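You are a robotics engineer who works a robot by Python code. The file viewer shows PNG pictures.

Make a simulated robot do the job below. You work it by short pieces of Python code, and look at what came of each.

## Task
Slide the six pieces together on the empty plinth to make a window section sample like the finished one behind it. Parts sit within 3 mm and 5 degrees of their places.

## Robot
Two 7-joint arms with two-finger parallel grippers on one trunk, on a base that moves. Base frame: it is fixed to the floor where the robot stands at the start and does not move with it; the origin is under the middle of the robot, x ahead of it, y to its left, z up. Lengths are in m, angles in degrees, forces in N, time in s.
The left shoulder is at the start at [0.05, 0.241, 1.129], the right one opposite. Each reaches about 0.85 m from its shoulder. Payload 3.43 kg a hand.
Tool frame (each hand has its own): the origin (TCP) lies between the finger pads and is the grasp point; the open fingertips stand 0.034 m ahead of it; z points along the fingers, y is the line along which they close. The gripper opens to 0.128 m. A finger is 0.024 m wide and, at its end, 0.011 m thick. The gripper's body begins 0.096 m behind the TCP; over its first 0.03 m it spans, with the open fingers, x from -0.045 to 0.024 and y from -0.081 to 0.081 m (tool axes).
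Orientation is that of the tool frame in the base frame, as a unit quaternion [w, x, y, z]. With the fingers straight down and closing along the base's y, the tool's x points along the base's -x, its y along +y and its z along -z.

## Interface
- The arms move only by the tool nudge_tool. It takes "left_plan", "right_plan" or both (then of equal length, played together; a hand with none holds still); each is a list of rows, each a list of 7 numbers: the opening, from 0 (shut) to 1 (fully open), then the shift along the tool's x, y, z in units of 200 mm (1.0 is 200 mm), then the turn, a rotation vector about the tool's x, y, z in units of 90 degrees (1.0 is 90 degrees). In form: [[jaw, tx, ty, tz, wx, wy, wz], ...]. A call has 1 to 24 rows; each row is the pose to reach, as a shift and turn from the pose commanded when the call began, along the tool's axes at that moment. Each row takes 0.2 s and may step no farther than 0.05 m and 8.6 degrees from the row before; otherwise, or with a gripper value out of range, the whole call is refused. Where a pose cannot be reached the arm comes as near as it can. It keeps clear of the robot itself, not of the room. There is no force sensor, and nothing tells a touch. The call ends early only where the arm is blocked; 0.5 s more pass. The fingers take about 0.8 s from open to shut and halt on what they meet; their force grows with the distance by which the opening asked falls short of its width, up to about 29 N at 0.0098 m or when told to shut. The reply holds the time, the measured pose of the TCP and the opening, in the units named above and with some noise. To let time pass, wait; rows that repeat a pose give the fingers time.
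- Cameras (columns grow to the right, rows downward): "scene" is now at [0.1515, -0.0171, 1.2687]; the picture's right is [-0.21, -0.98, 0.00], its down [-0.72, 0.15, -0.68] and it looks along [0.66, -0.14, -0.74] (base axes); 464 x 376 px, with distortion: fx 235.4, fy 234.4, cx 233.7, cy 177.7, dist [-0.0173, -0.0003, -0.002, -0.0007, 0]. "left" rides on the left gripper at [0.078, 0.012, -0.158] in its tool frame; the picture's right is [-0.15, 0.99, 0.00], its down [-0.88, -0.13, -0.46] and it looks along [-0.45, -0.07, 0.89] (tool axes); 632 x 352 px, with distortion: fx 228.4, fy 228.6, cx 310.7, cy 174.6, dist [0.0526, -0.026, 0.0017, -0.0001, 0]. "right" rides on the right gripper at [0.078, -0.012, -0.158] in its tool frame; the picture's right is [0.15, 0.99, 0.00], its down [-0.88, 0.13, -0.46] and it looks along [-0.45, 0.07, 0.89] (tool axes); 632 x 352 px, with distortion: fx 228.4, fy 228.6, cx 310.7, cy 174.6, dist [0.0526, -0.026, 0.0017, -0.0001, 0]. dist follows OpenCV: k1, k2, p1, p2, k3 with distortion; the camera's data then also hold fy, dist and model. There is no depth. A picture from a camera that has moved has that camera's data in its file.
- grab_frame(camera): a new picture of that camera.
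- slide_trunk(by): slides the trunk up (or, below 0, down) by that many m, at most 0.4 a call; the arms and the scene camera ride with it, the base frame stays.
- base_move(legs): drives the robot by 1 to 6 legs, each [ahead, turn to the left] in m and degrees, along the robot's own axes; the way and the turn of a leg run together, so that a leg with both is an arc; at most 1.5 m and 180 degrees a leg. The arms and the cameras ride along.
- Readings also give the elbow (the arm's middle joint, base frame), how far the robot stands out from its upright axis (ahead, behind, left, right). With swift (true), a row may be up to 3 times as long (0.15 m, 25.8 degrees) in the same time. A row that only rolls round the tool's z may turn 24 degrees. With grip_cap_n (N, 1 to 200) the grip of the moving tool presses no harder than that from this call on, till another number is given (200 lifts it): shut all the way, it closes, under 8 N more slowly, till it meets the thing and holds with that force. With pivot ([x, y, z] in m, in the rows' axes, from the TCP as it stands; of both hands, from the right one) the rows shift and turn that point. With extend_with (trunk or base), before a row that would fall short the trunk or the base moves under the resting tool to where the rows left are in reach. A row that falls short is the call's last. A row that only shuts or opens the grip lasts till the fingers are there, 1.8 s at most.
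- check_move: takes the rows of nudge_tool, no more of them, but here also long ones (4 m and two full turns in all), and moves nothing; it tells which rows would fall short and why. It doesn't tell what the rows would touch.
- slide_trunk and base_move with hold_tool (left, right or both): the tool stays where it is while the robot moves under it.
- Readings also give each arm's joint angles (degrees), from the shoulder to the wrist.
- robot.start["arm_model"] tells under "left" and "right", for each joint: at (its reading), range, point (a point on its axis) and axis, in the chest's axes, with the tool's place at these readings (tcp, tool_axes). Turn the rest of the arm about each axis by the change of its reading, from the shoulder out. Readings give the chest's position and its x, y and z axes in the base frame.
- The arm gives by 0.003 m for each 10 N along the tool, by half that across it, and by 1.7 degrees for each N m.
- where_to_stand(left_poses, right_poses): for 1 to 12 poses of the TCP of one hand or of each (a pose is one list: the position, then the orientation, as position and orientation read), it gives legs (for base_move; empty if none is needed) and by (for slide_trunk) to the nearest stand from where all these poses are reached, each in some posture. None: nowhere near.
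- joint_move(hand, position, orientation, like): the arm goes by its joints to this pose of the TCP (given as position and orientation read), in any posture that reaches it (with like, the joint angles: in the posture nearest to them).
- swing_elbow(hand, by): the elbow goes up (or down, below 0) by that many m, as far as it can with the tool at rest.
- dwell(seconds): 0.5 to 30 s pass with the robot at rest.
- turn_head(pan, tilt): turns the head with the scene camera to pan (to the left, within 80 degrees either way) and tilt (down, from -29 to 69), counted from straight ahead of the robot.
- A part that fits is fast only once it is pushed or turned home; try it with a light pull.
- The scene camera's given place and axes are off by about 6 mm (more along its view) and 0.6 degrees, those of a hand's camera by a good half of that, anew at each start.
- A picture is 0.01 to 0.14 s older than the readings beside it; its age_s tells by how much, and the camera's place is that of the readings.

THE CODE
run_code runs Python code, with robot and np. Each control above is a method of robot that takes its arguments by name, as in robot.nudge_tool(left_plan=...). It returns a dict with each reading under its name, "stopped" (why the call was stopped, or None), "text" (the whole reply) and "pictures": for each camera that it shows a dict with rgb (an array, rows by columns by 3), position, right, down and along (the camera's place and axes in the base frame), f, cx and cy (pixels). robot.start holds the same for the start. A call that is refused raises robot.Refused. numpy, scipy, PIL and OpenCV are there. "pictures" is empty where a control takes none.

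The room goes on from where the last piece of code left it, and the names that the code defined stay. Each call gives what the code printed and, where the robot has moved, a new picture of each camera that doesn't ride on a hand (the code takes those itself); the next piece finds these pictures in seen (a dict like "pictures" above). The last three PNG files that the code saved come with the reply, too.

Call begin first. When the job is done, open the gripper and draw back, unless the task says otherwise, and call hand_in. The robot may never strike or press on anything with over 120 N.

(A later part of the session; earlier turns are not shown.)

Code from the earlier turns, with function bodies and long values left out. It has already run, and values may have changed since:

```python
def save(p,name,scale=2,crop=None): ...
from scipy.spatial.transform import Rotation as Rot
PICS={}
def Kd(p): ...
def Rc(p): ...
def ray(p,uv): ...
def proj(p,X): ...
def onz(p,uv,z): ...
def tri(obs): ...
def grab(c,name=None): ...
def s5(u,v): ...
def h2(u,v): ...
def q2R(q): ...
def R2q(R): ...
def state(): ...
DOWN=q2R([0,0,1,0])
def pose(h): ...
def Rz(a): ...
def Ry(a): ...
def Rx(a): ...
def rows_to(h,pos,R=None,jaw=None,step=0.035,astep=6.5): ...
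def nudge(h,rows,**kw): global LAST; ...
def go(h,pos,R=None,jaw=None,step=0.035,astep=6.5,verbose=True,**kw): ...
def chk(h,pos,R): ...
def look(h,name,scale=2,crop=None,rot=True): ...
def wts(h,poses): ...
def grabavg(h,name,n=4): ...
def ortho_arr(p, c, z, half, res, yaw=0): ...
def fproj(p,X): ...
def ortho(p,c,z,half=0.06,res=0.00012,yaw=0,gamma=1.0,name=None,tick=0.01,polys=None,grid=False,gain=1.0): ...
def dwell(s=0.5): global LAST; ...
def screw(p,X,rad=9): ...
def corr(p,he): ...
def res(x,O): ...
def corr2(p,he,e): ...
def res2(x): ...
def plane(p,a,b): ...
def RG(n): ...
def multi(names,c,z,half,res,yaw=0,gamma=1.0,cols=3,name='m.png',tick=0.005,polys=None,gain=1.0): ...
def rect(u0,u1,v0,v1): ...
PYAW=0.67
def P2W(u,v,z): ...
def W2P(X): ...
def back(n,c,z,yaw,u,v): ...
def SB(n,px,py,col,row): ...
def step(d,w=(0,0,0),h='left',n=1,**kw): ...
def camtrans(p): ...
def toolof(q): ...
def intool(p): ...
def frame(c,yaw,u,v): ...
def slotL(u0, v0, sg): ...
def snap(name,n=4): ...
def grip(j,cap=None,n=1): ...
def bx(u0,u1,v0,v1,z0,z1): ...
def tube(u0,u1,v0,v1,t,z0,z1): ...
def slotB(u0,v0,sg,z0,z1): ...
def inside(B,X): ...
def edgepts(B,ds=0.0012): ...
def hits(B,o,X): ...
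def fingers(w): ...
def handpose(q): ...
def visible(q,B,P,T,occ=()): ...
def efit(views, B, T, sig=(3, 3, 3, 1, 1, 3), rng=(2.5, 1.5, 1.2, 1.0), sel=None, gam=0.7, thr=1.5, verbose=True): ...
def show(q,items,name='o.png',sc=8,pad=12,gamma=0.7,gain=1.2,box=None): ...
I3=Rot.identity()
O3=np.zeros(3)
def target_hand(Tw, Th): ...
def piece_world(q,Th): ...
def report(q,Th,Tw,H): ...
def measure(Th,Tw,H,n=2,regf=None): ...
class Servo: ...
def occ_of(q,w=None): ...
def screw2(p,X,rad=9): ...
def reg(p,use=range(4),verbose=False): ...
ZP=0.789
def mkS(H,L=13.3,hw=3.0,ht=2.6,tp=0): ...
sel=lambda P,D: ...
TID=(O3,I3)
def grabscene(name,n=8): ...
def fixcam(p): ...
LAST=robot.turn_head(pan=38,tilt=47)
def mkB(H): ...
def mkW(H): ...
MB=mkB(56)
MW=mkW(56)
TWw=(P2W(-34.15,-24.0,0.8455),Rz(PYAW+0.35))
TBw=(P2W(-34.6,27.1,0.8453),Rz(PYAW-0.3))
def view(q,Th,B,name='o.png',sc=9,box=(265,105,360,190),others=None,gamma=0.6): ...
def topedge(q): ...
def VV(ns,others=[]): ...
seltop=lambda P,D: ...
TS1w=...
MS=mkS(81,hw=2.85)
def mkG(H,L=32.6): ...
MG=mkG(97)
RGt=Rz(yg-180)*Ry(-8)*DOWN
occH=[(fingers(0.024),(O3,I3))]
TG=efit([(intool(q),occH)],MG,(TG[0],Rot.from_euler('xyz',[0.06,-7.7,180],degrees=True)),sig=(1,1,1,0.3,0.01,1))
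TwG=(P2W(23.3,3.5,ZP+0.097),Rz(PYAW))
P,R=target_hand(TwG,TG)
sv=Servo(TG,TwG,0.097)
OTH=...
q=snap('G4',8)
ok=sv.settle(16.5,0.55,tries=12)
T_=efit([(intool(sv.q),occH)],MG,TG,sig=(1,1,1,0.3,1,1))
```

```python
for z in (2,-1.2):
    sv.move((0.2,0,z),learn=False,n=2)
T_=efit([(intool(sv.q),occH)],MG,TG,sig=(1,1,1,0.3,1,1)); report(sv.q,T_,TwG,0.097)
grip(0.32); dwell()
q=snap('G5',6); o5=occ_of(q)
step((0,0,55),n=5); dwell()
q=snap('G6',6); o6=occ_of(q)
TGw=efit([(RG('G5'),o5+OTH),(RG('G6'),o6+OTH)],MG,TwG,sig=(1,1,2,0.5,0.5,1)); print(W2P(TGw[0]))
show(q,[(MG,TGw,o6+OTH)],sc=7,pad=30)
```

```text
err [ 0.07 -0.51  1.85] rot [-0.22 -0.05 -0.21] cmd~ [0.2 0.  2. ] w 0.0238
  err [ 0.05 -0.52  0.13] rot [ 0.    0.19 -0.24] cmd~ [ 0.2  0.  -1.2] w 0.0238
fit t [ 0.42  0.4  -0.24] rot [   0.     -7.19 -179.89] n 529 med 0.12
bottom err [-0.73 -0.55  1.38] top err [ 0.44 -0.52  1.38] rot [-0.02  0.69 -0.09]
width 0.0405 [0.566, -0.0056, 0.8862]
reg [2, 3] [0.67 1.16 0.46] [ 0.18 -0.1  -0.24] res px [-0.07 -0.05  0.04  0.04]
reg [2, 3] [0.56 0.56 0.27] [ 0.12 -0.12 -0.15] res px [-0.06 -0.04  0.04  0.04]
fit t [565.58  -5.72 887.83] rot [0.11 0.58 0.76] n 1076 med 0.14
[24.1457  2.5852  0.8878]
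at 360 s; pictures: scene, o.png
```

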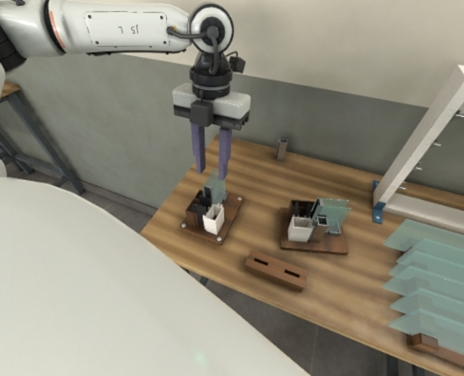

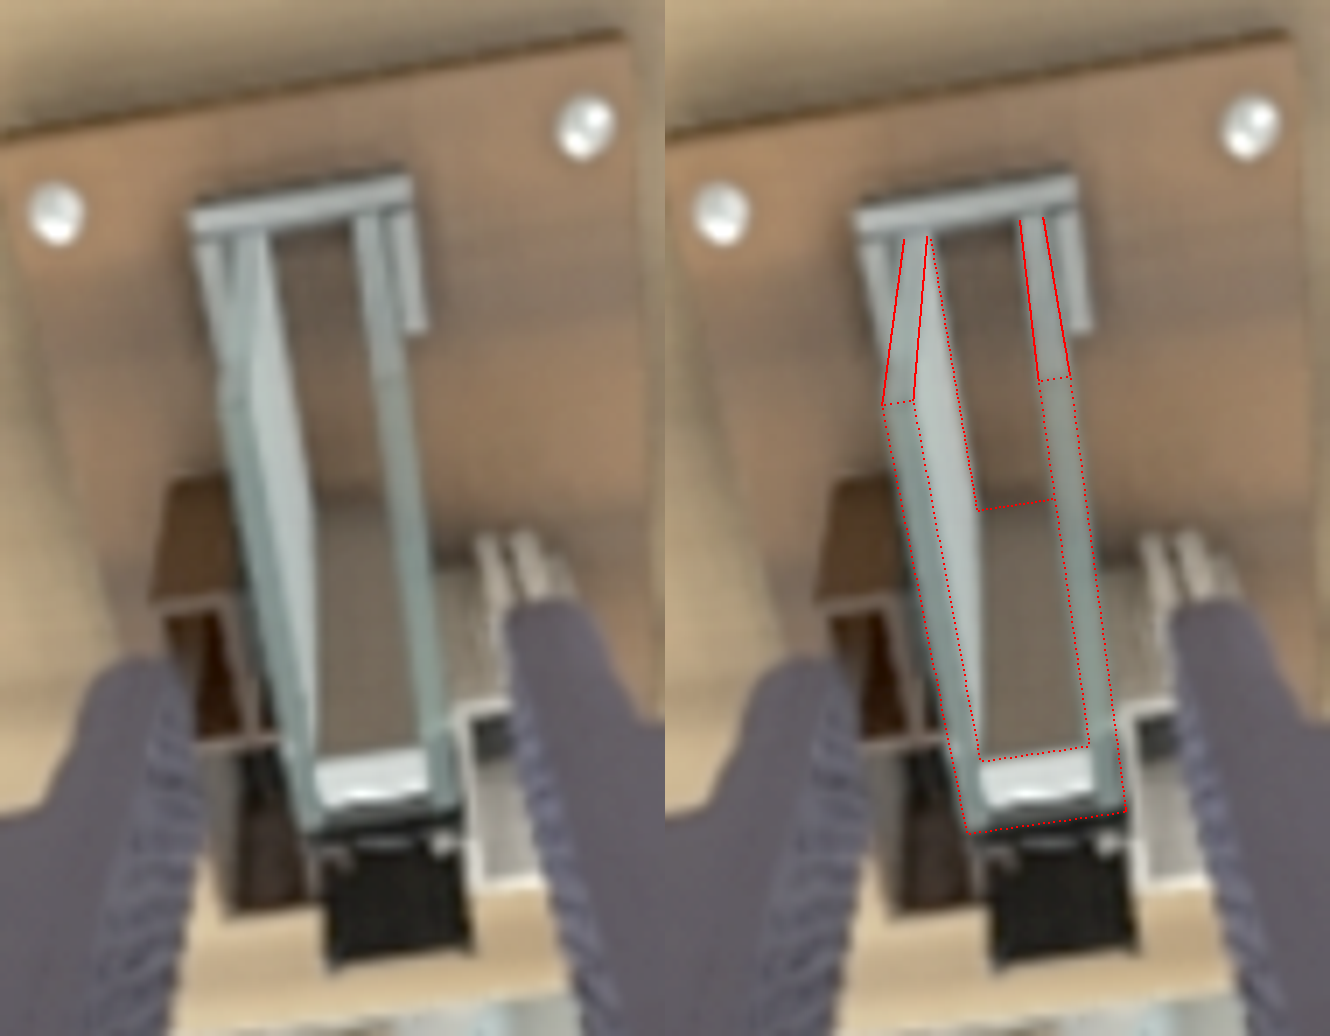

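```python
step((0,0,15),n=2); grip(1.0)
r=go('left',P2W(-50,3,0.945),Rz(180)*DOWN); dwell(); snap('G7',6)
r=go('left',P2W(0,60,0.945),Rz(90)*DOWN); dwell(); snap('G8',6)
r=go('left',P2W(50,20,0.95),Rz(30)*DOWN)
r=go('left',P2W(85,-12,0.945),Rz(0)*DOWN); dwell(); snap('G9',6)
multi(['G7','G8','G9'],P2W(10,0,0),0.887,(0.05,0.04),0.00016,yaw=PYAW,gamma=0.7,cols=3,name='m1.png')
multi(['G7','G8','G9'],P2W(-15,0,0),0.8455,(0.045,0.04),0.00016,yaw=PYAW,gamma=0.7,cols=3,name='m2.png')
TGw=efit(VV(['G7','G8','G9'],OTH),MG,TwG,sig=(1,1,2,0.5,0.5,1)); print(W2P(TGw[0]))
TWw=efit(VV(['G7','G8','G9','V7'],[(MG,TGw),(MB,TBw)]),MW,TWw,sig=(1,1,2,0.5,0.5,1)); print(W2P(TWw[0]))
```

```text
width 0.1275 [0.5654, -0.0056, 0.9549]
left at [ 0.4916 -0.006   0.9468] err mm [0.2 0.2 1.8] ang [ 0.11 -0.34  0.23] w 0.1275 t 363.3
reg [2, 3] [-0.09  0.32  0.34] [ 0.1   0.01 -0.05] res px [-0.05 -0.01  0.04  0.02]
left at [0.5412 0.0508 0.9455] err mm [ 0.4 -0.6  0.5] ang [ 0.    0.   -0.32] w 0.1275 t 366.9
reg [2, 3] [-0.52  0.36  0.74] [ 0.14  0.09 -0.04] res px [-0.01  0.13  0.03 -0.08]
left at [0.5893 0.0106 0.9481] err mm [-1.9 -1.4 -1.9] ang [-0.12  0.44 -0.34] w 0.1275 t 369.7
left at [ 0.6284 -0.0179  0.9458] err mm [1.8 1.7 0.8] ang [-0.11 -0.34  0.11] w 0.1275 t 371.2
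reg [2, 3] [-0.21 -0.22 -0.13] [-0.05  0.06 -0.02] res px [-0.02  0.    0.01 -0.01]
fit t [564.98  -5.37 884.91] rot [0.   0.13 0.37] n 1391 med 0.13
[23.545   2.9424  0.8849]
fit t [507.36 -32.74 845.88] rot [-0.29 -0.11 -0.2 ] n 2741 med 0.14
[-34.3936 -23.7512   0.8459]
at 372 s; pictures: scene, m1.png, m2.png
```

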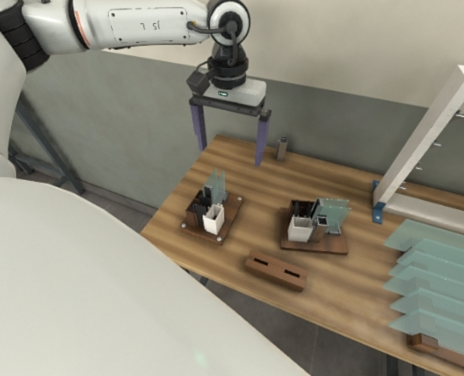

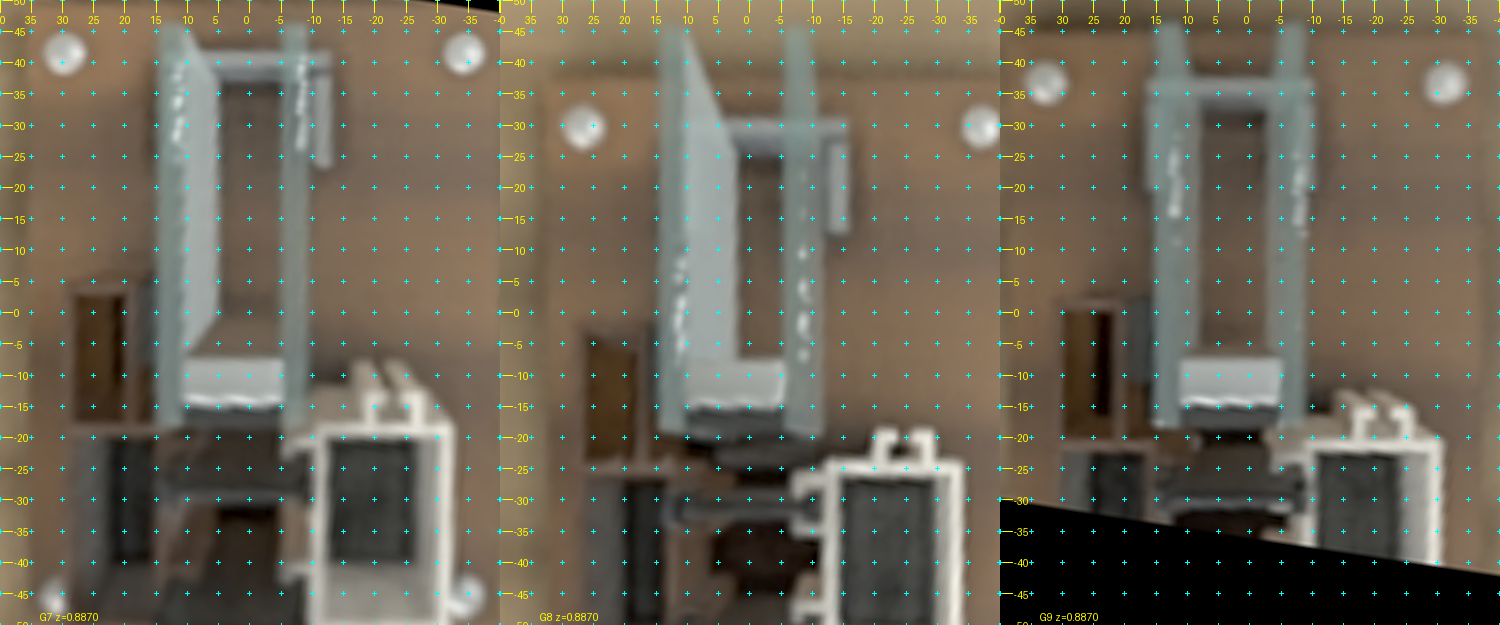

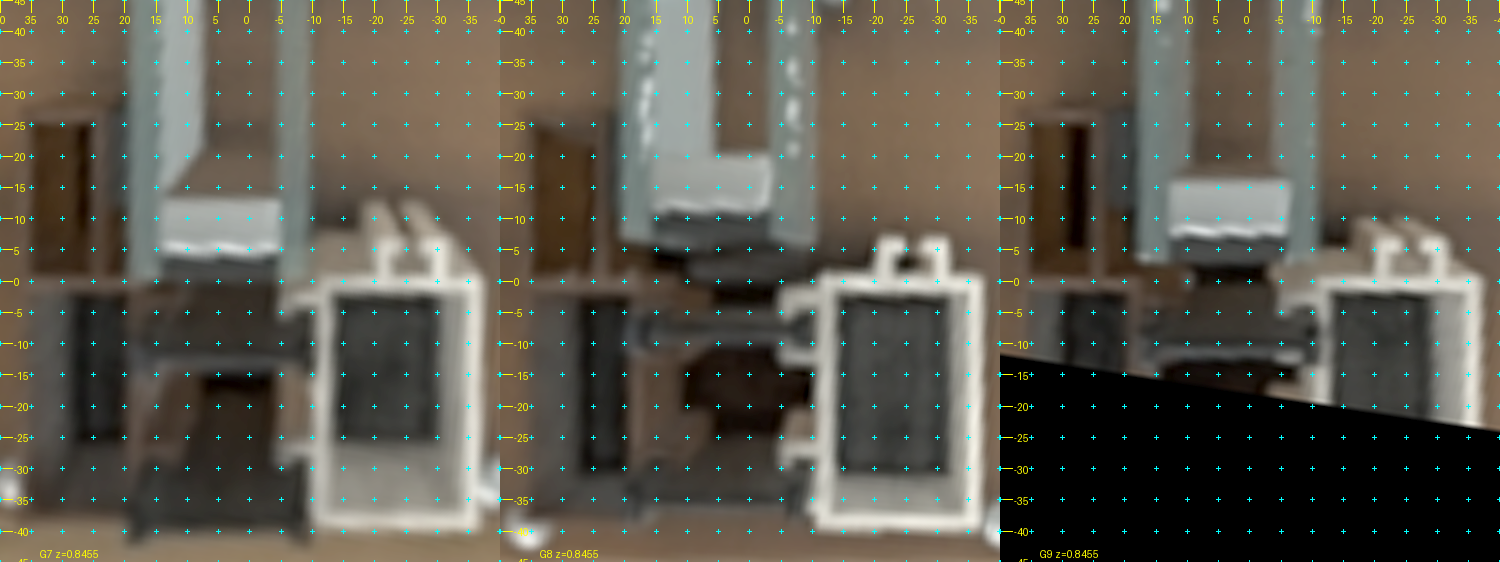

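```python
def mkD(H): return np.array(tube(-10.2,10.2,-10.3,10.3,2,-H,0)+[bx(-5.5,10.0,10.3,16.3,-H,0),bx(-14.2,-10.2,-0.9,0.9,-H,0),bx(-16.6,-14.2,-2.8,2.8,-H+1.5,-1.5)])/1000
MD=mkD(73)
Vd=[(RG(n),[(fingers(w),handpose(RG(n)))]) for n,w in [('B0',.054),('P3',0),('P4',0),('C4',.128),('B3',.026),('G0',.046),('G1',.046),('G2',.024)]]
TDt=efit(Vd,MD,(np.array([0.8122,-0.1074,0.8475]),Rz(-74.6)),sig=(2,2,2,0.1,0.1,1))
yd=TDt[1].as_euler('xyz',degrees=True)[2]
RD=Rz(yd+90)*Ry(-22)*DOWN
gd=frame(TDt[0],yd,-3.2,-8.0); PD=np.array([*gd,0.854]); ax=RD.apply([0,0,1])
grip(0.36); dwell(0.5)
r=go('left',[0.70,-0.11,0.96],RD)
chk('left',PD,RD)
r=go('left',PD-0.055*ax,RD,step=0.02); dwell()
q=snap('D0',6); save(q,'a.png',2)
T_=efit([(q,occ_of(q))],MD,TDt,sig=(2,2,0.3,0.1,0.1,1)); show(q,[(MD,T_,occ_of(q))],sc=10,name='b.png'); print(LAST['text'])
```

```text
fit t [ 812.32 -106.83  849.34] rot [ -0.03   0.3  -73.99] n 3463 med 0.19
width 0.0475 [0.6281, -0.0174, 0.9459]
left at [ 0.7001 -0.1116  0.9595] err mm [ 0.1 -1.6 -0.5] ang [-0.05 -0.13  0.02] w 0.0461 t 378.1
every row is in reach
left at [ 0.7844 -0.112   0.9044] err mm [ 0.5 -0.4 -0.6] ang [0.25 0.14 0.09] w 0.0461 t 379.8
no screws
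fit t [ 814.12 -105.84  848.23] rot [  0.01   0.23 -74.87] n 402 med 0.15
time: 380.3
left_position: [0.7845, -0.1117, 0.9048]
left_orientation: [0.19, -0.138, 0.972, 0.029]
left_width: 0.0461
left_joint angles: [100.7, 32.4, -109.3, 75.8, -99.7, 73.5, -102.9]
left_elbow: [0.5168, 0.0959, 1.1717]
right_position: [0.2451, -0.6715, 1.0949]
right_orientation: [0.001, 0.131, 0.991, -0.001]
right_width: 0.1283
right_joint angles: [45.1, 103.3, -8.9, 121.0, -60.6, 115.1, -148.6]
right_elbow: [-0.0178, -0.7279, 1.1913]
trunk travel left (down, up): [-0.302, 0.099]
robot x, y, heading: [0.1077, -0.1991, -15.1]
stands out: [0.668, 0.28, 0.463, 0.611]
chest position: [0.1082, -0.1992, 1.1319]
chest axes: [[0.9661, -0.2583, 0.0], [0.2583, 0.9661, 0.0], [0.0, 0.0, 1.0]]
head pan, tilt: [38.0, 47.1]
at 380 s; pictures: scene, a.png, b.png
```

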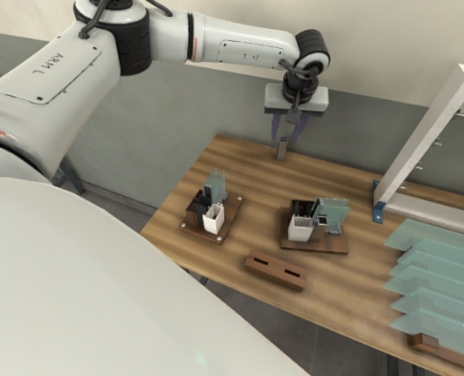

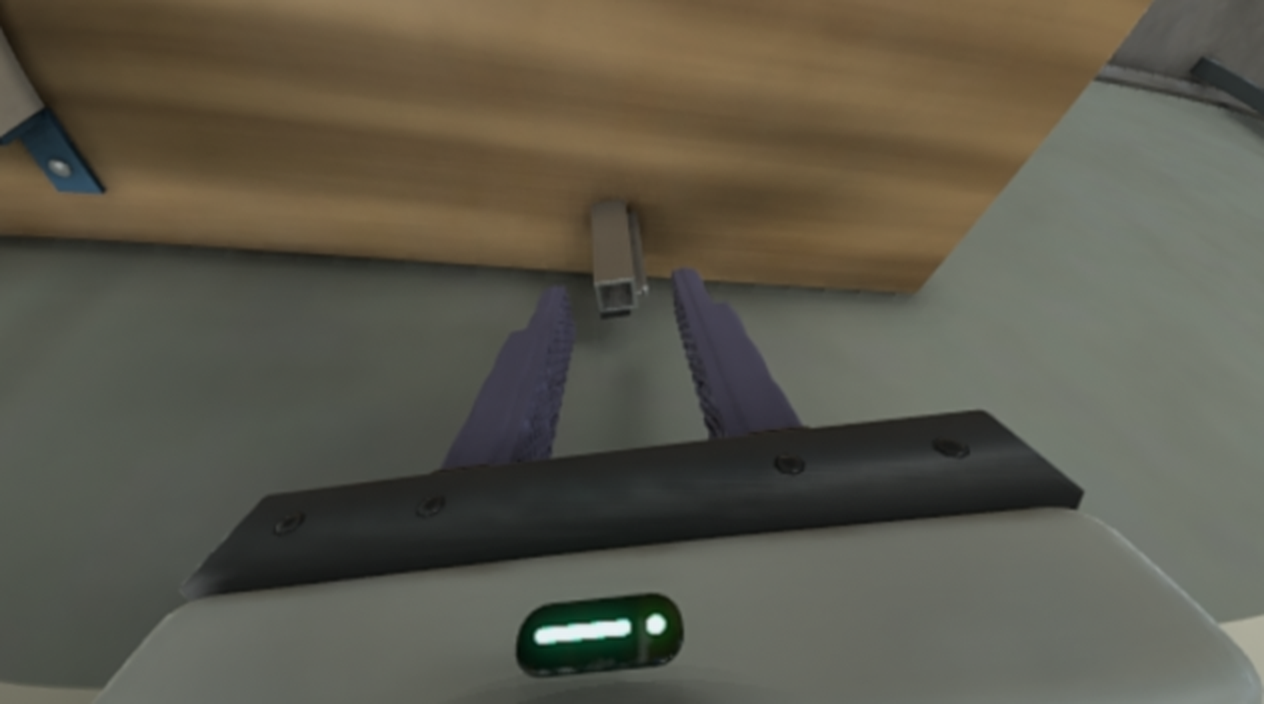

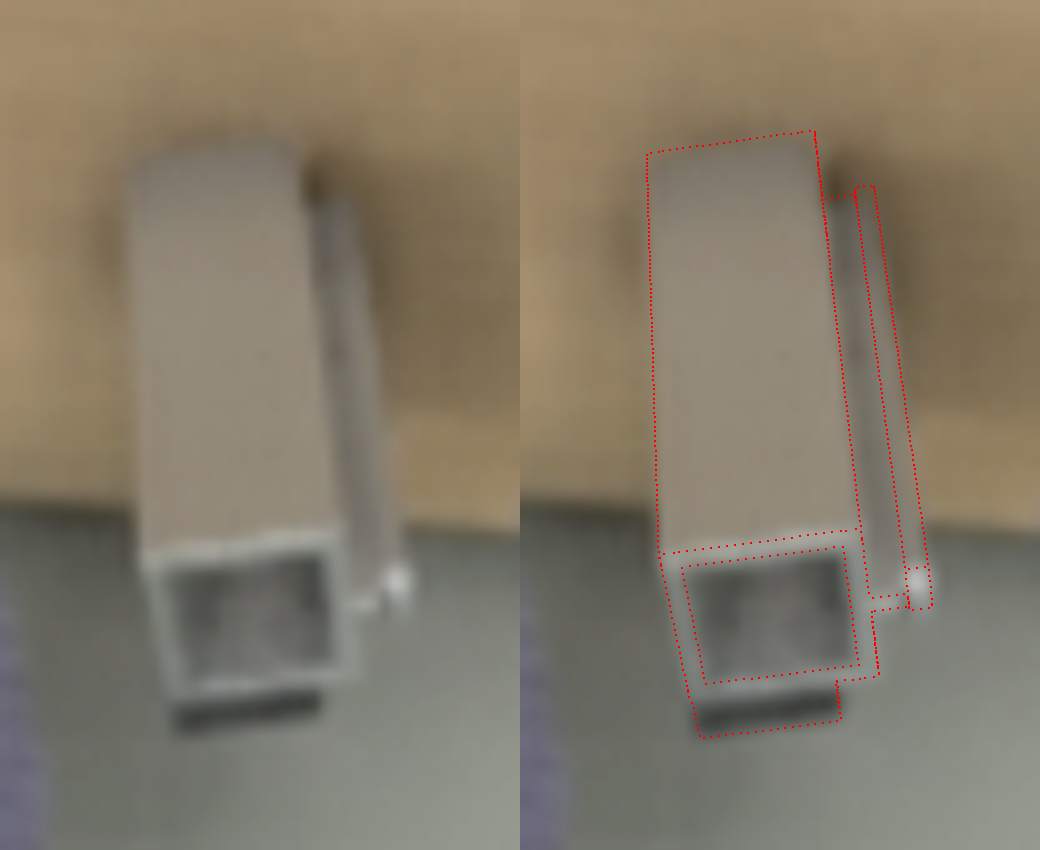

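```python
r=go('left',PD+[0.0005,0.0003,0],RD,step=0.01); dwell()
q=snap('D1',6); T_=efit([(q,occ_of(q))],MD,TDt,sig=(2,2,0.3,0.1,0.1,1)); t,RH=handpose(q)
TD_g=(RH.inv().apply(T_[0]-t),RH.inv()*T_[1]); print('in hand',TD_g[0]*1000,TD_g[1].as_euler('xyz',degrees=True))
if abs(TD_g[0][1]+0.0028)<0.002:
    grip(0,12); dwell(1.0); print(LAST['left_width']); Pgrasp=pose('left')
    step((-1,0,10),n=2); step((-25,-3,15),n=3); dwell()
    q=snap('D2',8); occH=[(fingers(0.0268),(O3,I3))]
    TD=efit([(intool(q),occH)],MD,TD_g,sig=(1,1,1,0.5,1,1))
    show(intool(q),[(MD,TD,occH)],sc=10,name='b.png')
```

```text
left at [ 0.8041 -0.1043  0.854 ] err mm [-0.1  1.4  0. ] ang [-0.38  0.42  0.09] w 0.0461 t 382.0
no screws
fit t [ 814.08 -106.77  847.7 ] rot [ -0.02   0.13 -74.98] n 457 med 0.16
in hand [ 6.2982 -4.395  -7.9911] [-21.6106  -0.0809 -91.2477]
width 0.0261 [0.804, -0.104, 0.8539]
0.0261
no screws
fit t [ 6.02 -3.31 -7.44] rot [-21.63  -2.08 -94.88] n 326 med 0.15
at 388 s; pictures: scene, b.png
```

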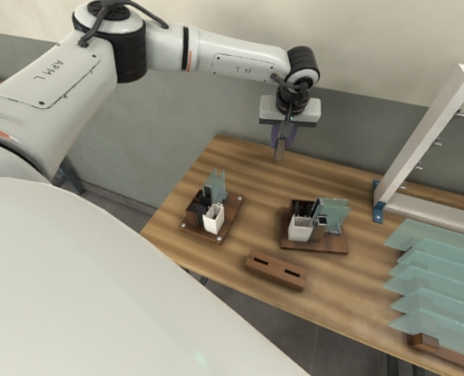

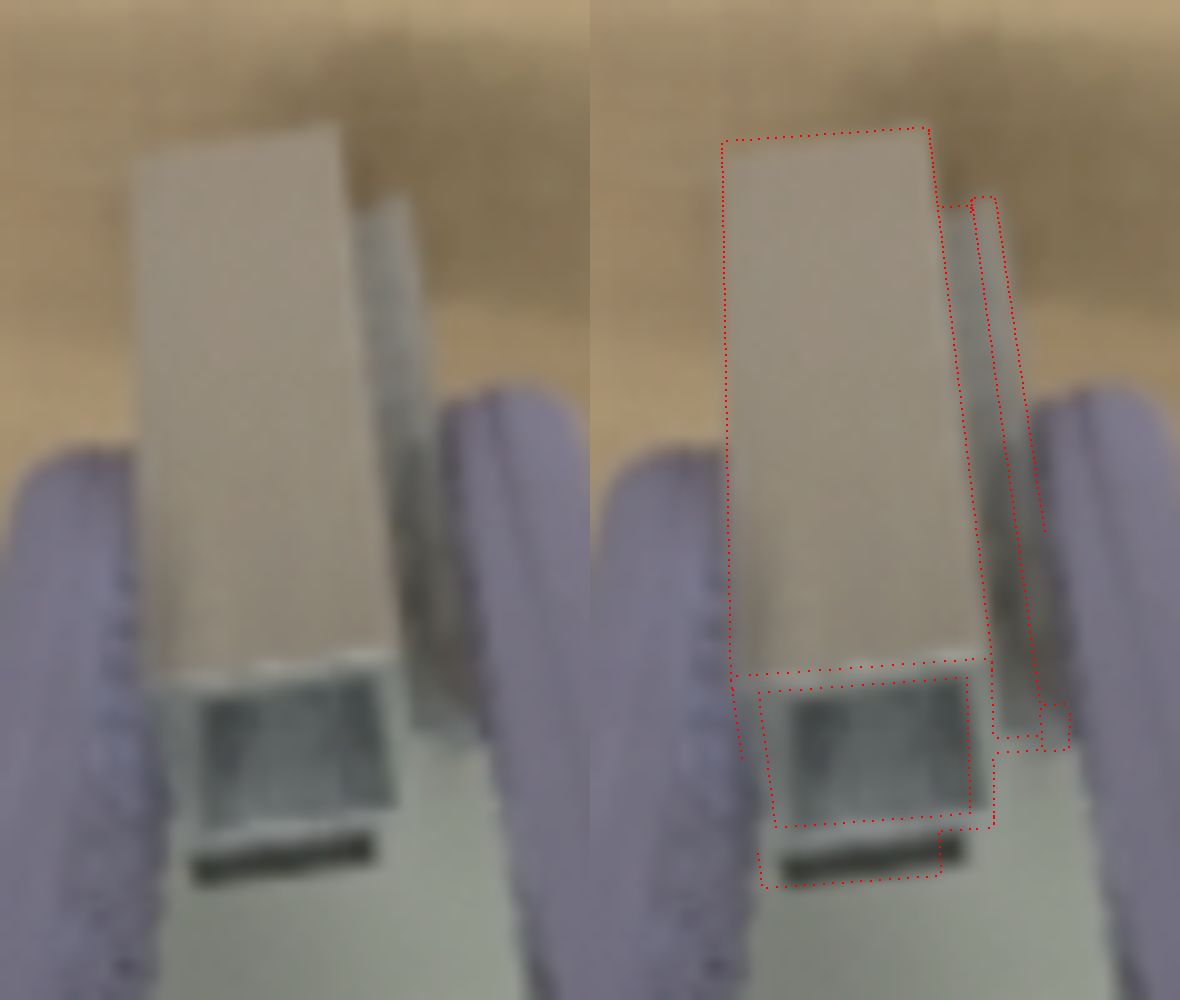

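```python
R0h=Ry(22)*Rz(-90)
TD=efit([(intool(q),occH)],MD,(np.array([0.0062,-0.0027,-0.0077]),R0h),sig=(1,0.5,0.5,0.3,1,0.5))
show(intool(q),[(MD,TD,occH)],sc=8,name='b.png')
RD2=Rz(90.7)*Ry(-22)*DOWN
P2_=np.array([0.68,-0.07,0.854])
r=go('left',[0.70,-0.09,0.89],RD,step=0.02)
r=go('left',P2_+[0,0,0.03],RD2,step=0.02)
r=go('left',P2_+[0,0,0.006],RD2,step=0.01); dwell()
q=snap('D3',6); print(piece_world(q,TD)[0],piece_world(q,TD)[1].as_euler('xyz',degrees=True)); save(q,'a.png',2)
```

```text
fit t [ 6.54 -2.57 -8.28] rot [-21.78  -0.59 -90.62] n 349 med 0.15
left at [ 0.6991 -0.0897  0.8902] err mm [-0.9  0.3  0.2] ang [-0.11 -0.02  0.24] w 0.0261 t 389.0
left at [ 0.6822 -0.0704  0.8846] err mm [ 2.2 -0.4  0.6] ang [ 0.1  -0.04 -0.05] w 0.0261 t 391.7
left at [ 0.6801 -0.0715  0.8608] err mm [ 0.1 -1.5  0.8] ang [ 0.18 -0.09 -0.22] w 0.0261 t 392.7
reg [1, 2, 3] [ 0.39 -0.46  0.28] [-0.04 -0.21 -0.11] res px [ 0.   -0.07 -0.18  0.04  0.11  0.04]
[ 0.682  -0.0628  0.8544] [ 0.3245 -0.6213 -0.4945]
at 393 s; pictures: scene, b.png, a.png
```

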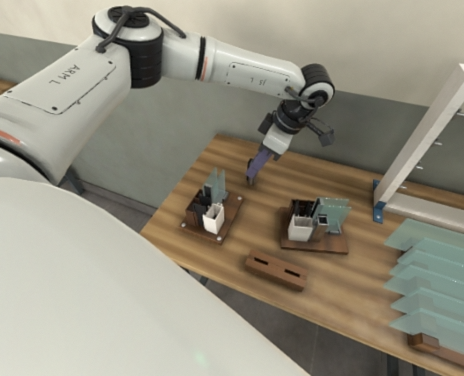

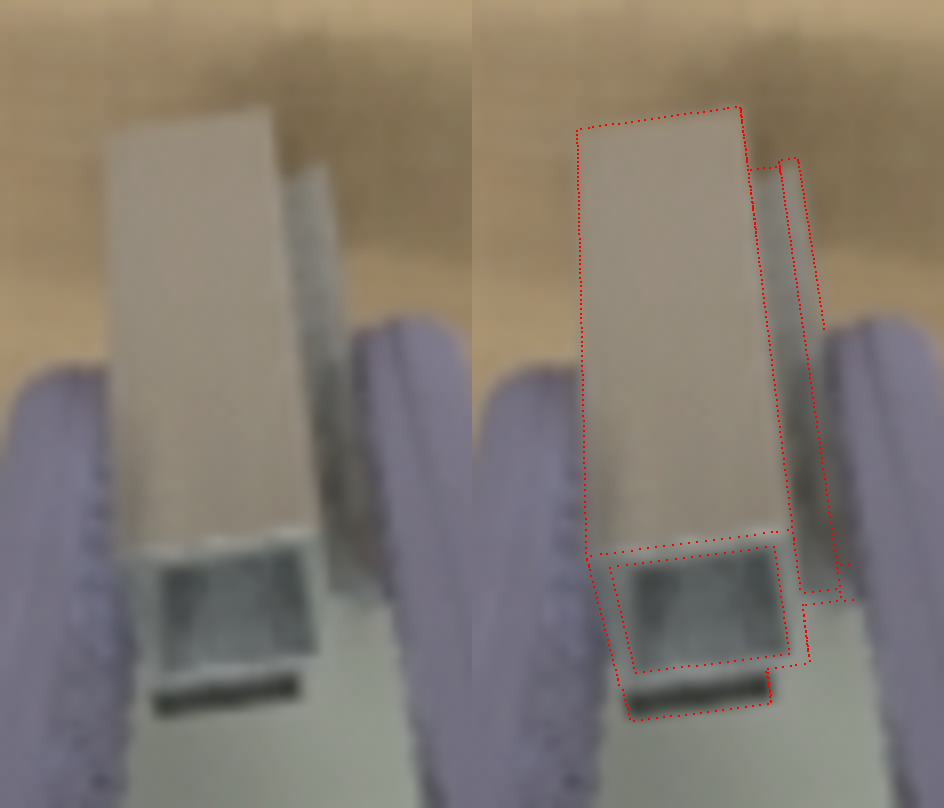

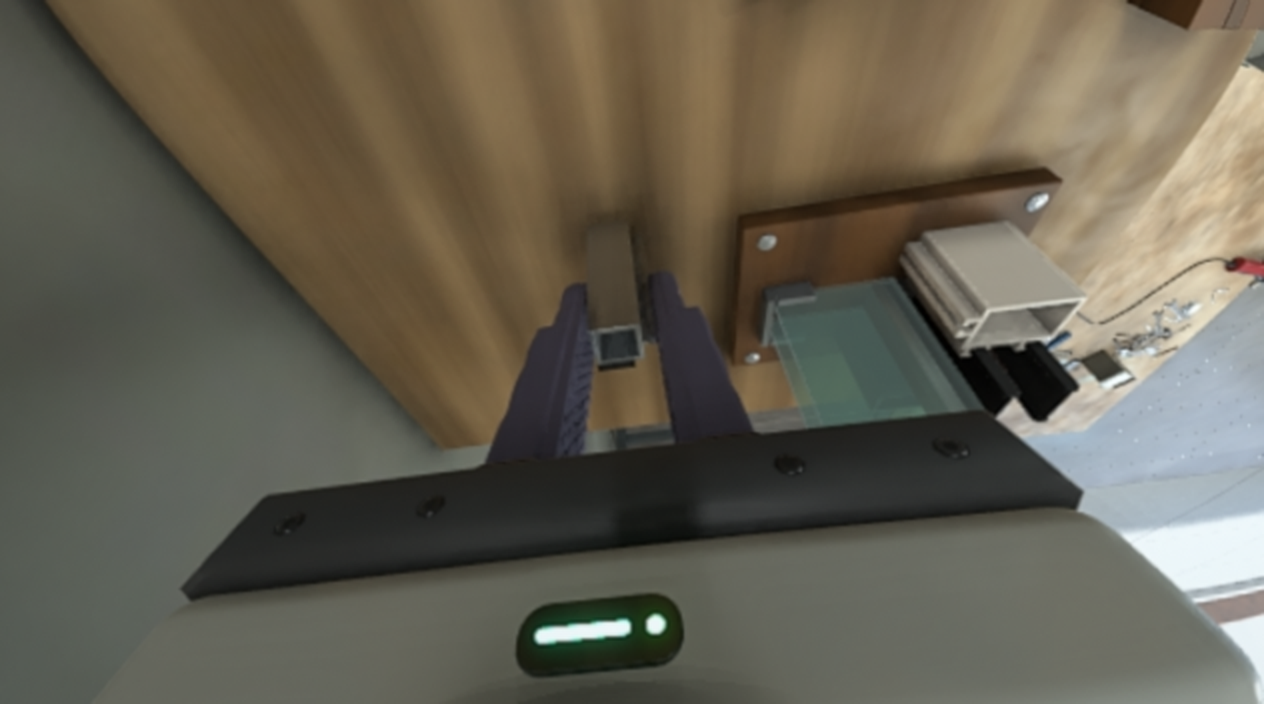

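```python
step((0,0,-4.5),n=2); dwell(); print(pose('left')[0])
step((0,0,-3.2),n=2); dwell(); q=snap('D4',4); print(pose('left')[0],piece_world(q,TD)[0])
if pose('left')[0][2]>0.8545:
    step((0,0,-2)); dwell(); print(pose('left')[0])
nudge('left',[[j,0,0,0,0,0,0] for j in (0.2,0.22,0.25,0.3,0.36)]); dwell()
q=snap('D5',6); T0_=piece_world(q,TD); o5=occ_of(q)
ax=RD2.apply([0,0,1]); step(-55*ax,n=5); dwell(); snap('D6',6)
R90=Rz(90.67)*DOWN
r=go('left',[0.68,-0.063,0.92],R90); dwell(); snap('D7',6)
r=go('left',[0.675,0.005,0.92],R90); 
r=go('left',[0.675,0.005,0.85],R90,step=0.02); dwell(); q=snap('D8',8)
for n in ['D5','D6','D7','D8']: PICS[n]['w']=0.046
TDt=efit(VV(['D5','D6','D7','D8']),MD,T0_,sig=(2,2,2,0.1,0.1,1))
ortho(q,TDt[0],TDt[0][2],0.022,0.00005,yaw=TDt[1].as_euler('xyz',degrees=True)[2],tick=0.002,name='o.png',polys=[[(b[0],b[2]),(b[1],b[2]),(b[1],b[3]),(b[0],b[3])] for b in MD])
```

```text
[ 0.6805 -0.0708  0.8557]
reg [1, 2, 3] [-0.72 -1.55 -0.26] [-0.16 -0.11 -0.08] res px [-0.03 -0.06 -0.23  0.08  0.23 -0.02]
[ 0.681  -0.0723  0.8532] [ 0.6827 -0.0626  0.8478]
reg [1, 3] [-0.5  -0.58 -0.9 ] [-0.2  -0.03  0.06] res px [-0.02 -0.01  0.03 -0.02]
reg [1, 3] [-0.27  0.44 -1.13] [-0.04 -0.12 -0.09] res px [-0.08  0.    0.09 -0.02]
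left at [ 0.6806 -0.0623  0.9187] err mm [ 0.6  0.7 -1.3] ang [-0.24 -0.08 -0.02] w 0.0464 t 401.5
reg [1, 3] [ 0.42 -0.04  0.18] [ 0.   -0.05 -0.  ] res px [ 0.02 -0.   -0.04  0.01]
left at [0.6752 0.0041 0.9206] err mm [ 0.2 -0.9  0.6] ang [-0.24 -0.24 -0.02] w 0.0464 t 402.8
left at [0.6744 0.009  0.8487] err mm [-0.6  4.  -1.3] ang [ 0.4   0.25 -0.02] w 0.0464 t 404.0
reg [1, 2, 3] [-0.17  0.93 -0.44] [ 0.13 -0.24 -0.13] res px [-0.06 -0.06 -0.12  0.06  0.2   0.02]
fit t [682.45 -63.01 848.12] rot [ 0.19 -0.27 -0.46] n 1634 med 0.14
at 404 s; pictures: scene, o.png
```

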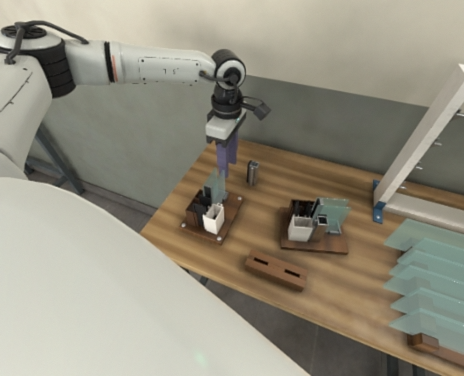

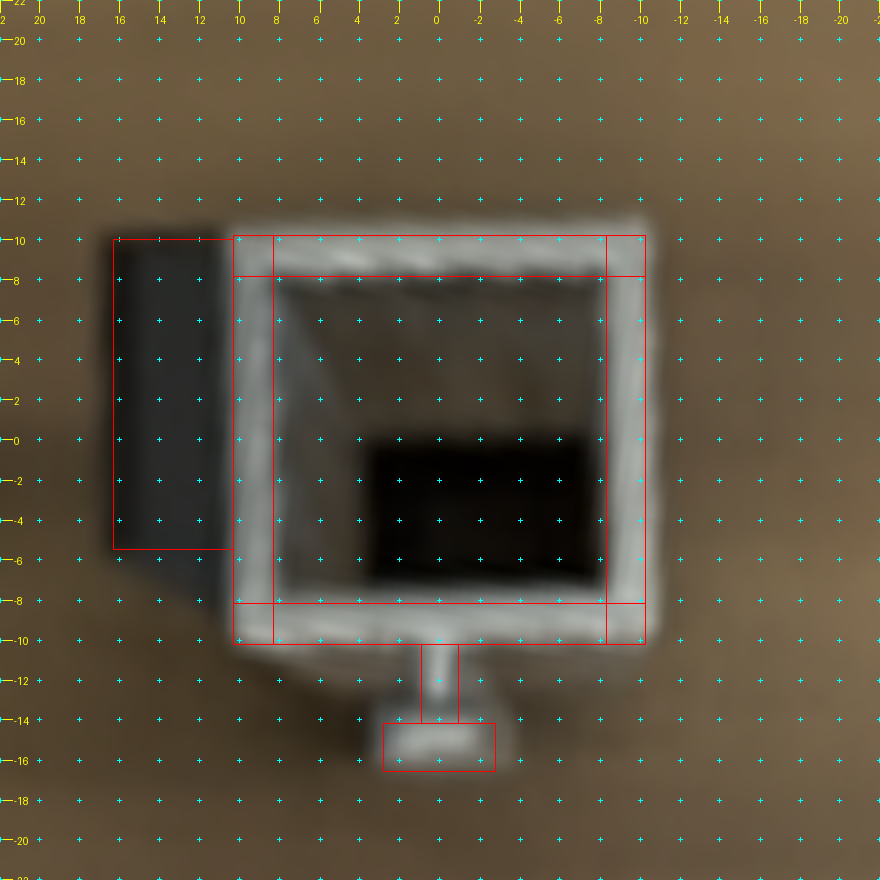

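```python
r=go('left',[0.675,0.005,0.95],R90,step=0.025)
Tg=(P2W(21,3.45,0.889),Rz(PYAW))
r=go('left',[0.63,-0.005,0.95],Rz(PYAW)*DOWN)
r=go('left',Tg[0]+[0,0,0.055],Rz(PYAW)*DOWN); dwell()
sv=Servo(TID,Tg,0.0); sv.move((0,0,40),w=-sv.r,n=2); sv.move((0,0,18),n=3); sv.move((0,0,3),n=2)
for i in range(14):
    sv.move((0,0,1.5*(i%2)))
    if abs(sv.e[1])<0.3: break
q=snap('H0',6); print(W2P(toolof(q)[0]))
view(q,(np.array([0,0,1.]),I3),MS,box=(255,60,370,215),sc=6,others=[(MG,TGw),(MW,TWw),(MB,TBw)],gamma=0.7)
```

```text
left at [0.6747 0.0028 0.9504] err mm [-0.3 -2.2  0.4] ang [-0.16  0.16  0.3 ] w 0.0464 t 406.0
left at [ 0.6297 -0.0044  0.9516] err mm [-0.3  0.6  1.6] ang [-0.23 -0.23  0.02] w 0.0464 t 409.1
left at [ 0.5631 -0.0032  0.9453] err mm [0.7 1.7 1.3] ang [ 0.12 -0.34  0.13] w 0.0464 t 409.9
  err [ 0.99  3.48 55.72] rot [ 0.13 -0.07  0.07] cmd~ [ 0.99  3.48 55.72] w 0.0464
  err [-0.29 -2.14 38.87] rot [ 0.08  0.5  -0.06] cmd~ [-0.14 -1.07 39.43] w 0.0464
  err [ 0.82 -2.21 17.58] rot [ 0.17  0.52 -0.01] cmd~ [ 0.27 -0.74 17.86] w 0.0464
  err [ 0.79 -1.86  2.37] rot [-0.03  0.51  0.01] cmd~ [ 0.2  -0.46  2.84] w 0.0464
  err [-0.69 -0.85  0.2 ] rot [ 0.01  0.45 -0.06] cmd~ [-0.14 -0.17  0.04] w 0.0464
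  err [-0.12 -2.01  1.16] rot [0.15 0.53 0.01] cmd~ [-0.02 -0.33  1.44] w 0.0464
  err [-0.54 -1.03  0.81] rot [ 0.14  0.51 -0.03] cmd~ [-0.06 -0.63 -0.01] w 0.0464
  err [-1.05  0.08  1.26] rot [0.06 0.45 0.01] cmd~ [-0.11 -0.2   1.5 ] w 0.0464
reg [0, 1] [ 0.44 -0.05 -0.4 ] [-0.   -0.09 -0.01] res px [-0.03  0.01  0.03 -0.01]
[19.9509  3.52    0.8903]
at 418 s; pictures: scene, o.png
```

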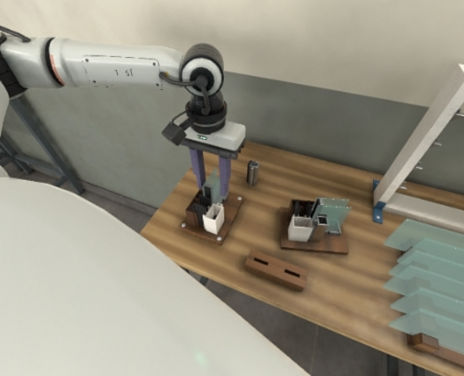

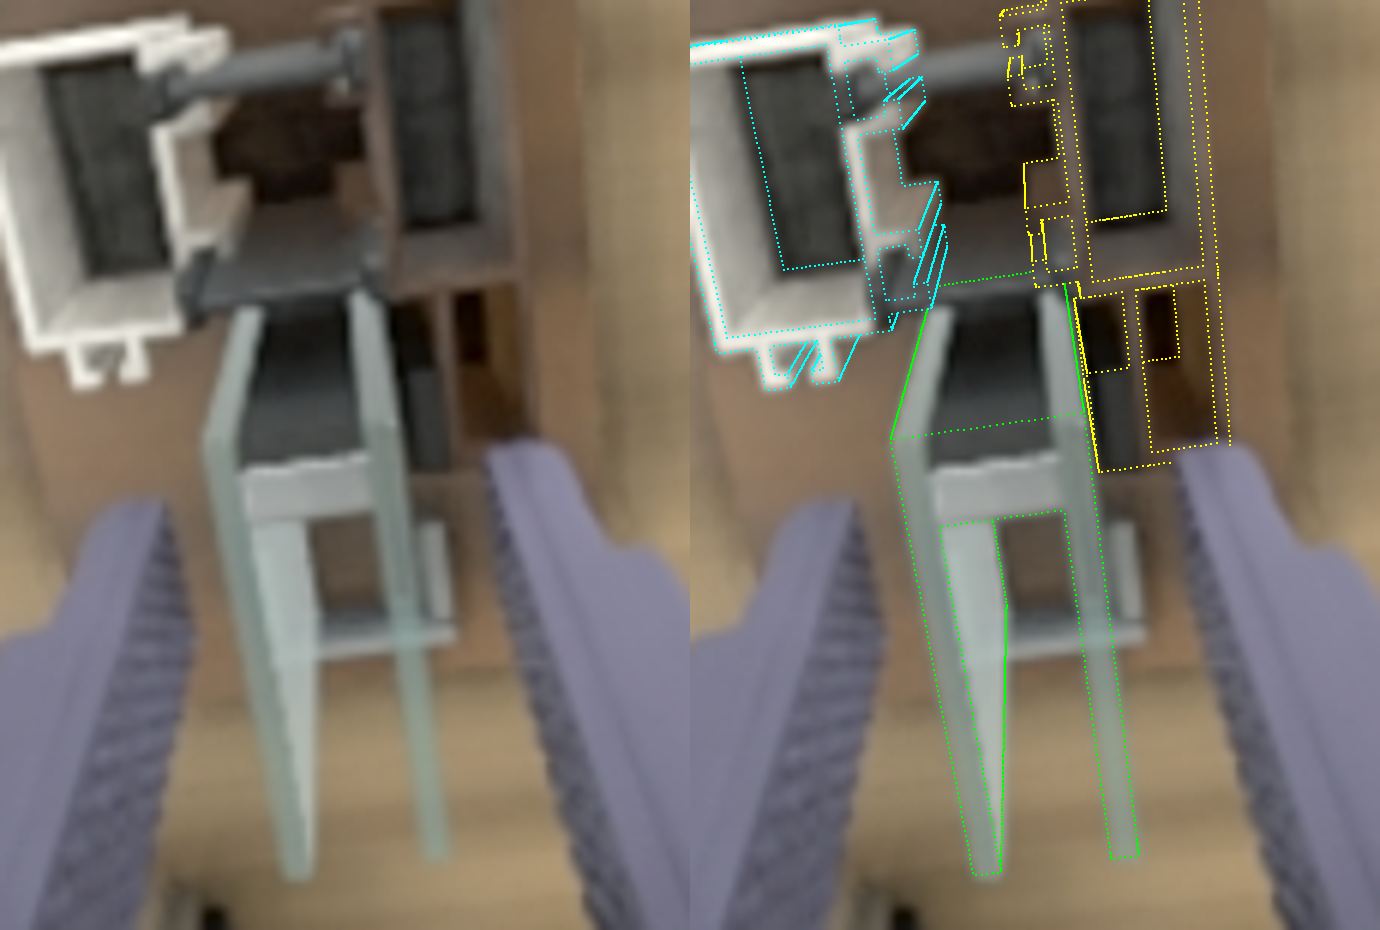

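```python
OT2=[(MW,TWw),(MB,TBw),(mkS(83),TS1w)]
T_a=efit([(q,occ_of(q)+OT2)],MG,(TGw[0]*[1,1,0]+[0,0,0.886],Rz(PYAW)),sig=(1,1,0.05,0.02,0.02,1)); print(W2P(T_a[0]))
grip(0,12); dwell(1.0); print(LAST['left_width'])
nudge('left',[[j,0,0,0,0,0,0] for j in (0.19,0.21,0.25,0.3,0.36)]); dwell()
q=snap('H1',6)
T_b=efit([(q,occ_of(q)+OT2)],MG,(T_a[0]+[0,0.0006,0],Rz(PYAW)),sig=(1,1,0.05,0.02,0.02,1)); print(W2P(T_b[0]))
view(q,(np.array([0,0,1.]),I3),MS,box=(255,60,370,215),sc=6,others=[(MG,T_b),(MW,TWw),(MB,TBw)],gamma=0.7)
```

```text
fit t [564.75  -5.14 886.01] rot [0.   0.   0.37] n 432 med 0.14
[23.3152  3.1677  0.886 ]
width 0.024 [0.5624, -0.0058, 0.891]
0.024
reg [0, 1] [-0.04 -0.19 -1.05] [-0.03  0.   -0.14] res px [-0.07  0.05  0.06 -0.06]
fit t [565.08  -4.52 886.02] rot [0.   0.   0.48] n 439 med 0.12
[23.656   3.7921  0.886 ]
at 424 s; pictures: scene, o.png
```

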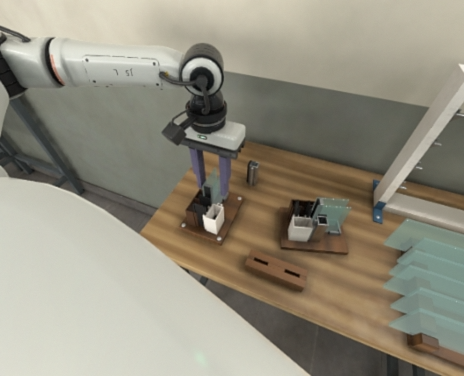

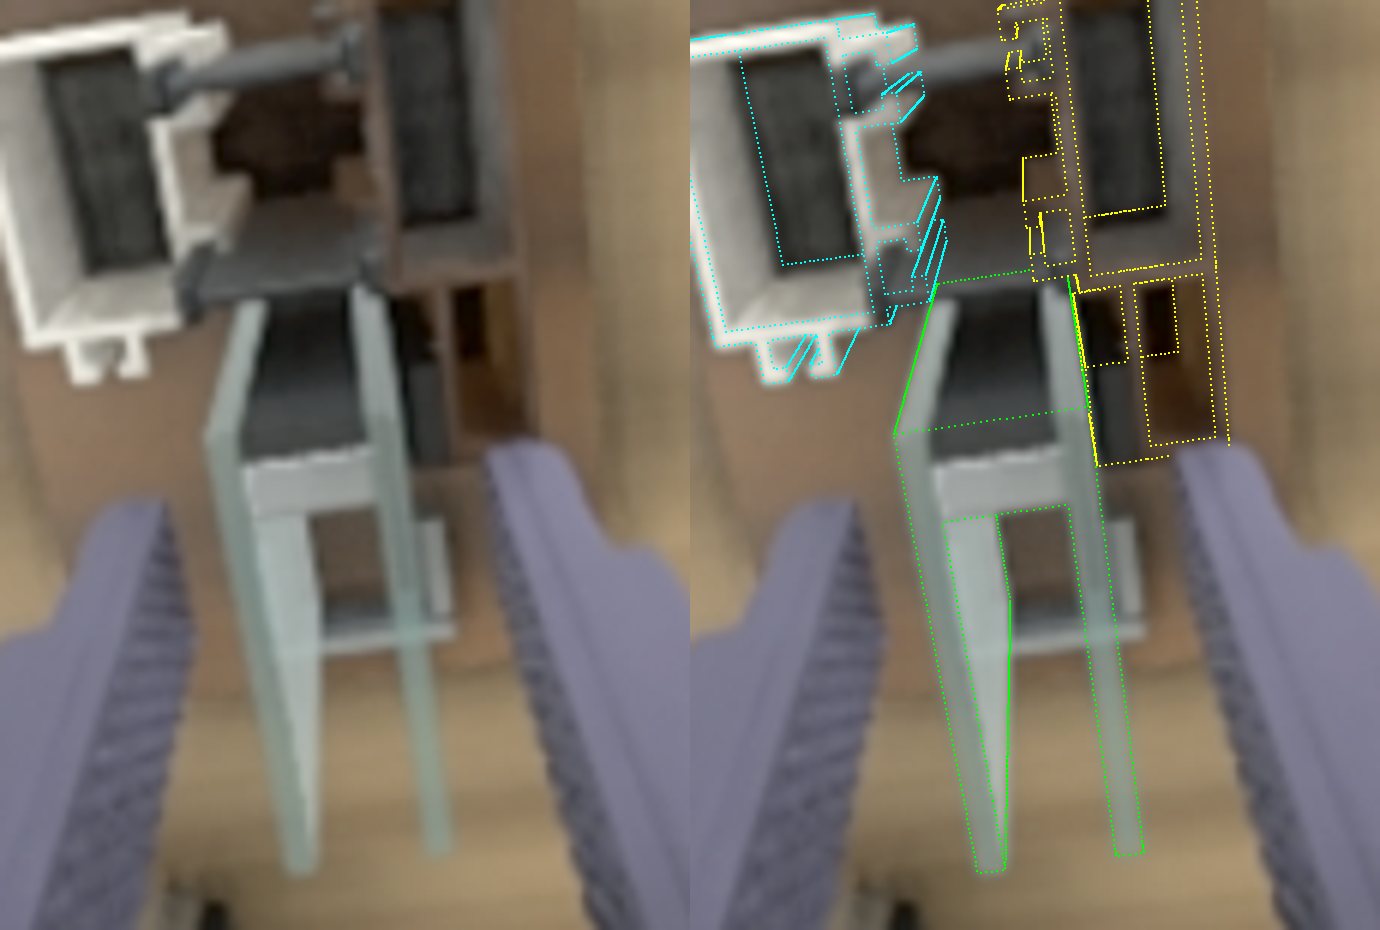

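```python
TGw=T_b
step((0,0,55),n=5)
def mkD(H): return np.array(tube(-10.3,10.3,-10.4,10.4,2.1,-H,0)+[bx(-5.6,10.2,10.4,16.6,-H,0),bx(-13.6,-10.3,-0.9,0.9,-H,0),bx(-16.3,-13.6,-2.9,2.9,-H+1.0,-1.0)])/1000
MD=mkD(73.5)
g=frame(TDt[0],-0.46,-3.0+0.4,-1.2); Tg=(np.array([*g,0.868]),Rz(90))
r=go('left',[0.64,-0.04,0.95],Rz(45)*DOWN)
r=go('left',[*g,0.915],Rz(90)*DOWN); dwell()
sv=Servo(TID,Tg,0.0); sv.move((0,0,30),w=Tg[1].apply(-sv.r),n=2); sv.move((0,0,10),n=2); ok=sv.settle(0,0.6,tries=10); print(ok)
q=snap('D9',6); T_=efit([(q,occ_of(q))],MD,TDt,sig=(1,1,0.1,0.05,0.05,1)); t,RH=handpose(q)
TD_g=(RH.inv().apply(T_[0]-t),RH.inv()*T_[1]); print('in hand',TD_g[0]*1000,TD_g[1].as_euler('xyz',degrees=True))
show(q,[(MD,T_,occ_of(q))],sc=8,pad=25,name='b.png')
```

```text
left at [ 0.6394 -0.0393  0.9508] err mm [-0.6  0.7  0.8] ang [-0.12 -0.3  -0.23] w 0.0462 t 427.6
left at [ 0.68   -0.0647  0.9132] err mm [ 0.2 -0.5 -1.8] ang [0.24 0.4  0.08] w 0.0462 t 429.3
  err [ 0.42  0.49 45.25] rot [ 0.11 -0.25 -0.13] cmd~ [ 0.42  0.49 45.25] w 0.0462
  err [-2.    0.24 28.66] rot [-0.08  0.21  0.33] cmd~ [-1.    0.12 29.33] w 0.0462
  err [ 0.83  1.24 10.38] rot [-0.1   0.21  0.32] cmd~ [ 0.28  0.41 10.13] w 0.0462
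  err [0.57 0.59 0.62] rot [-0.24  0.13  0.24] cmd~ [0.14 0.15 0.16] w 0.0462
  err [0.66 0.76 0.74] rot [-0.25  0.14  0.27] cmd~ [0.13 0.15 0.71] w 0.0462
  err [0.65 0.72 0.78] rot [-0.26  0.13  0.26] cmd~ [0.11 0.12 0.13] w 0.0462
  err [ 0.98 -0.21  1.15] rot [-0.14  0.08  0.3 ] cmd~ [0.11 0.12 0.73] w 0.0462
  err [ 1.19  0.31 -0.13] rot [-0.06  0.32  0.36] cmd~ [0.49 0.19 0.17] w 0.0462
  err [ 0.32 -0.5   0.42] rot [-0.14  0.16  0.34] cmd~ [ 0.13 -0.1   0.69] w 0.0462
True
reg [1, 3] [-0.31  0.45 -0.97] [ 0.03 -0.16 -0.01] res px [-0.06 -0.01  0.07  0.01]
fit t [682.26 -63.17 848.11] rot [ 0.19 -0.26 -0.19] n 421 med 0.11
in hand [  1.5568  -2.054  -20.3097] [  0.348   -0.1209 -90.5268]
at 438 s; pictures: scene, b.png
```

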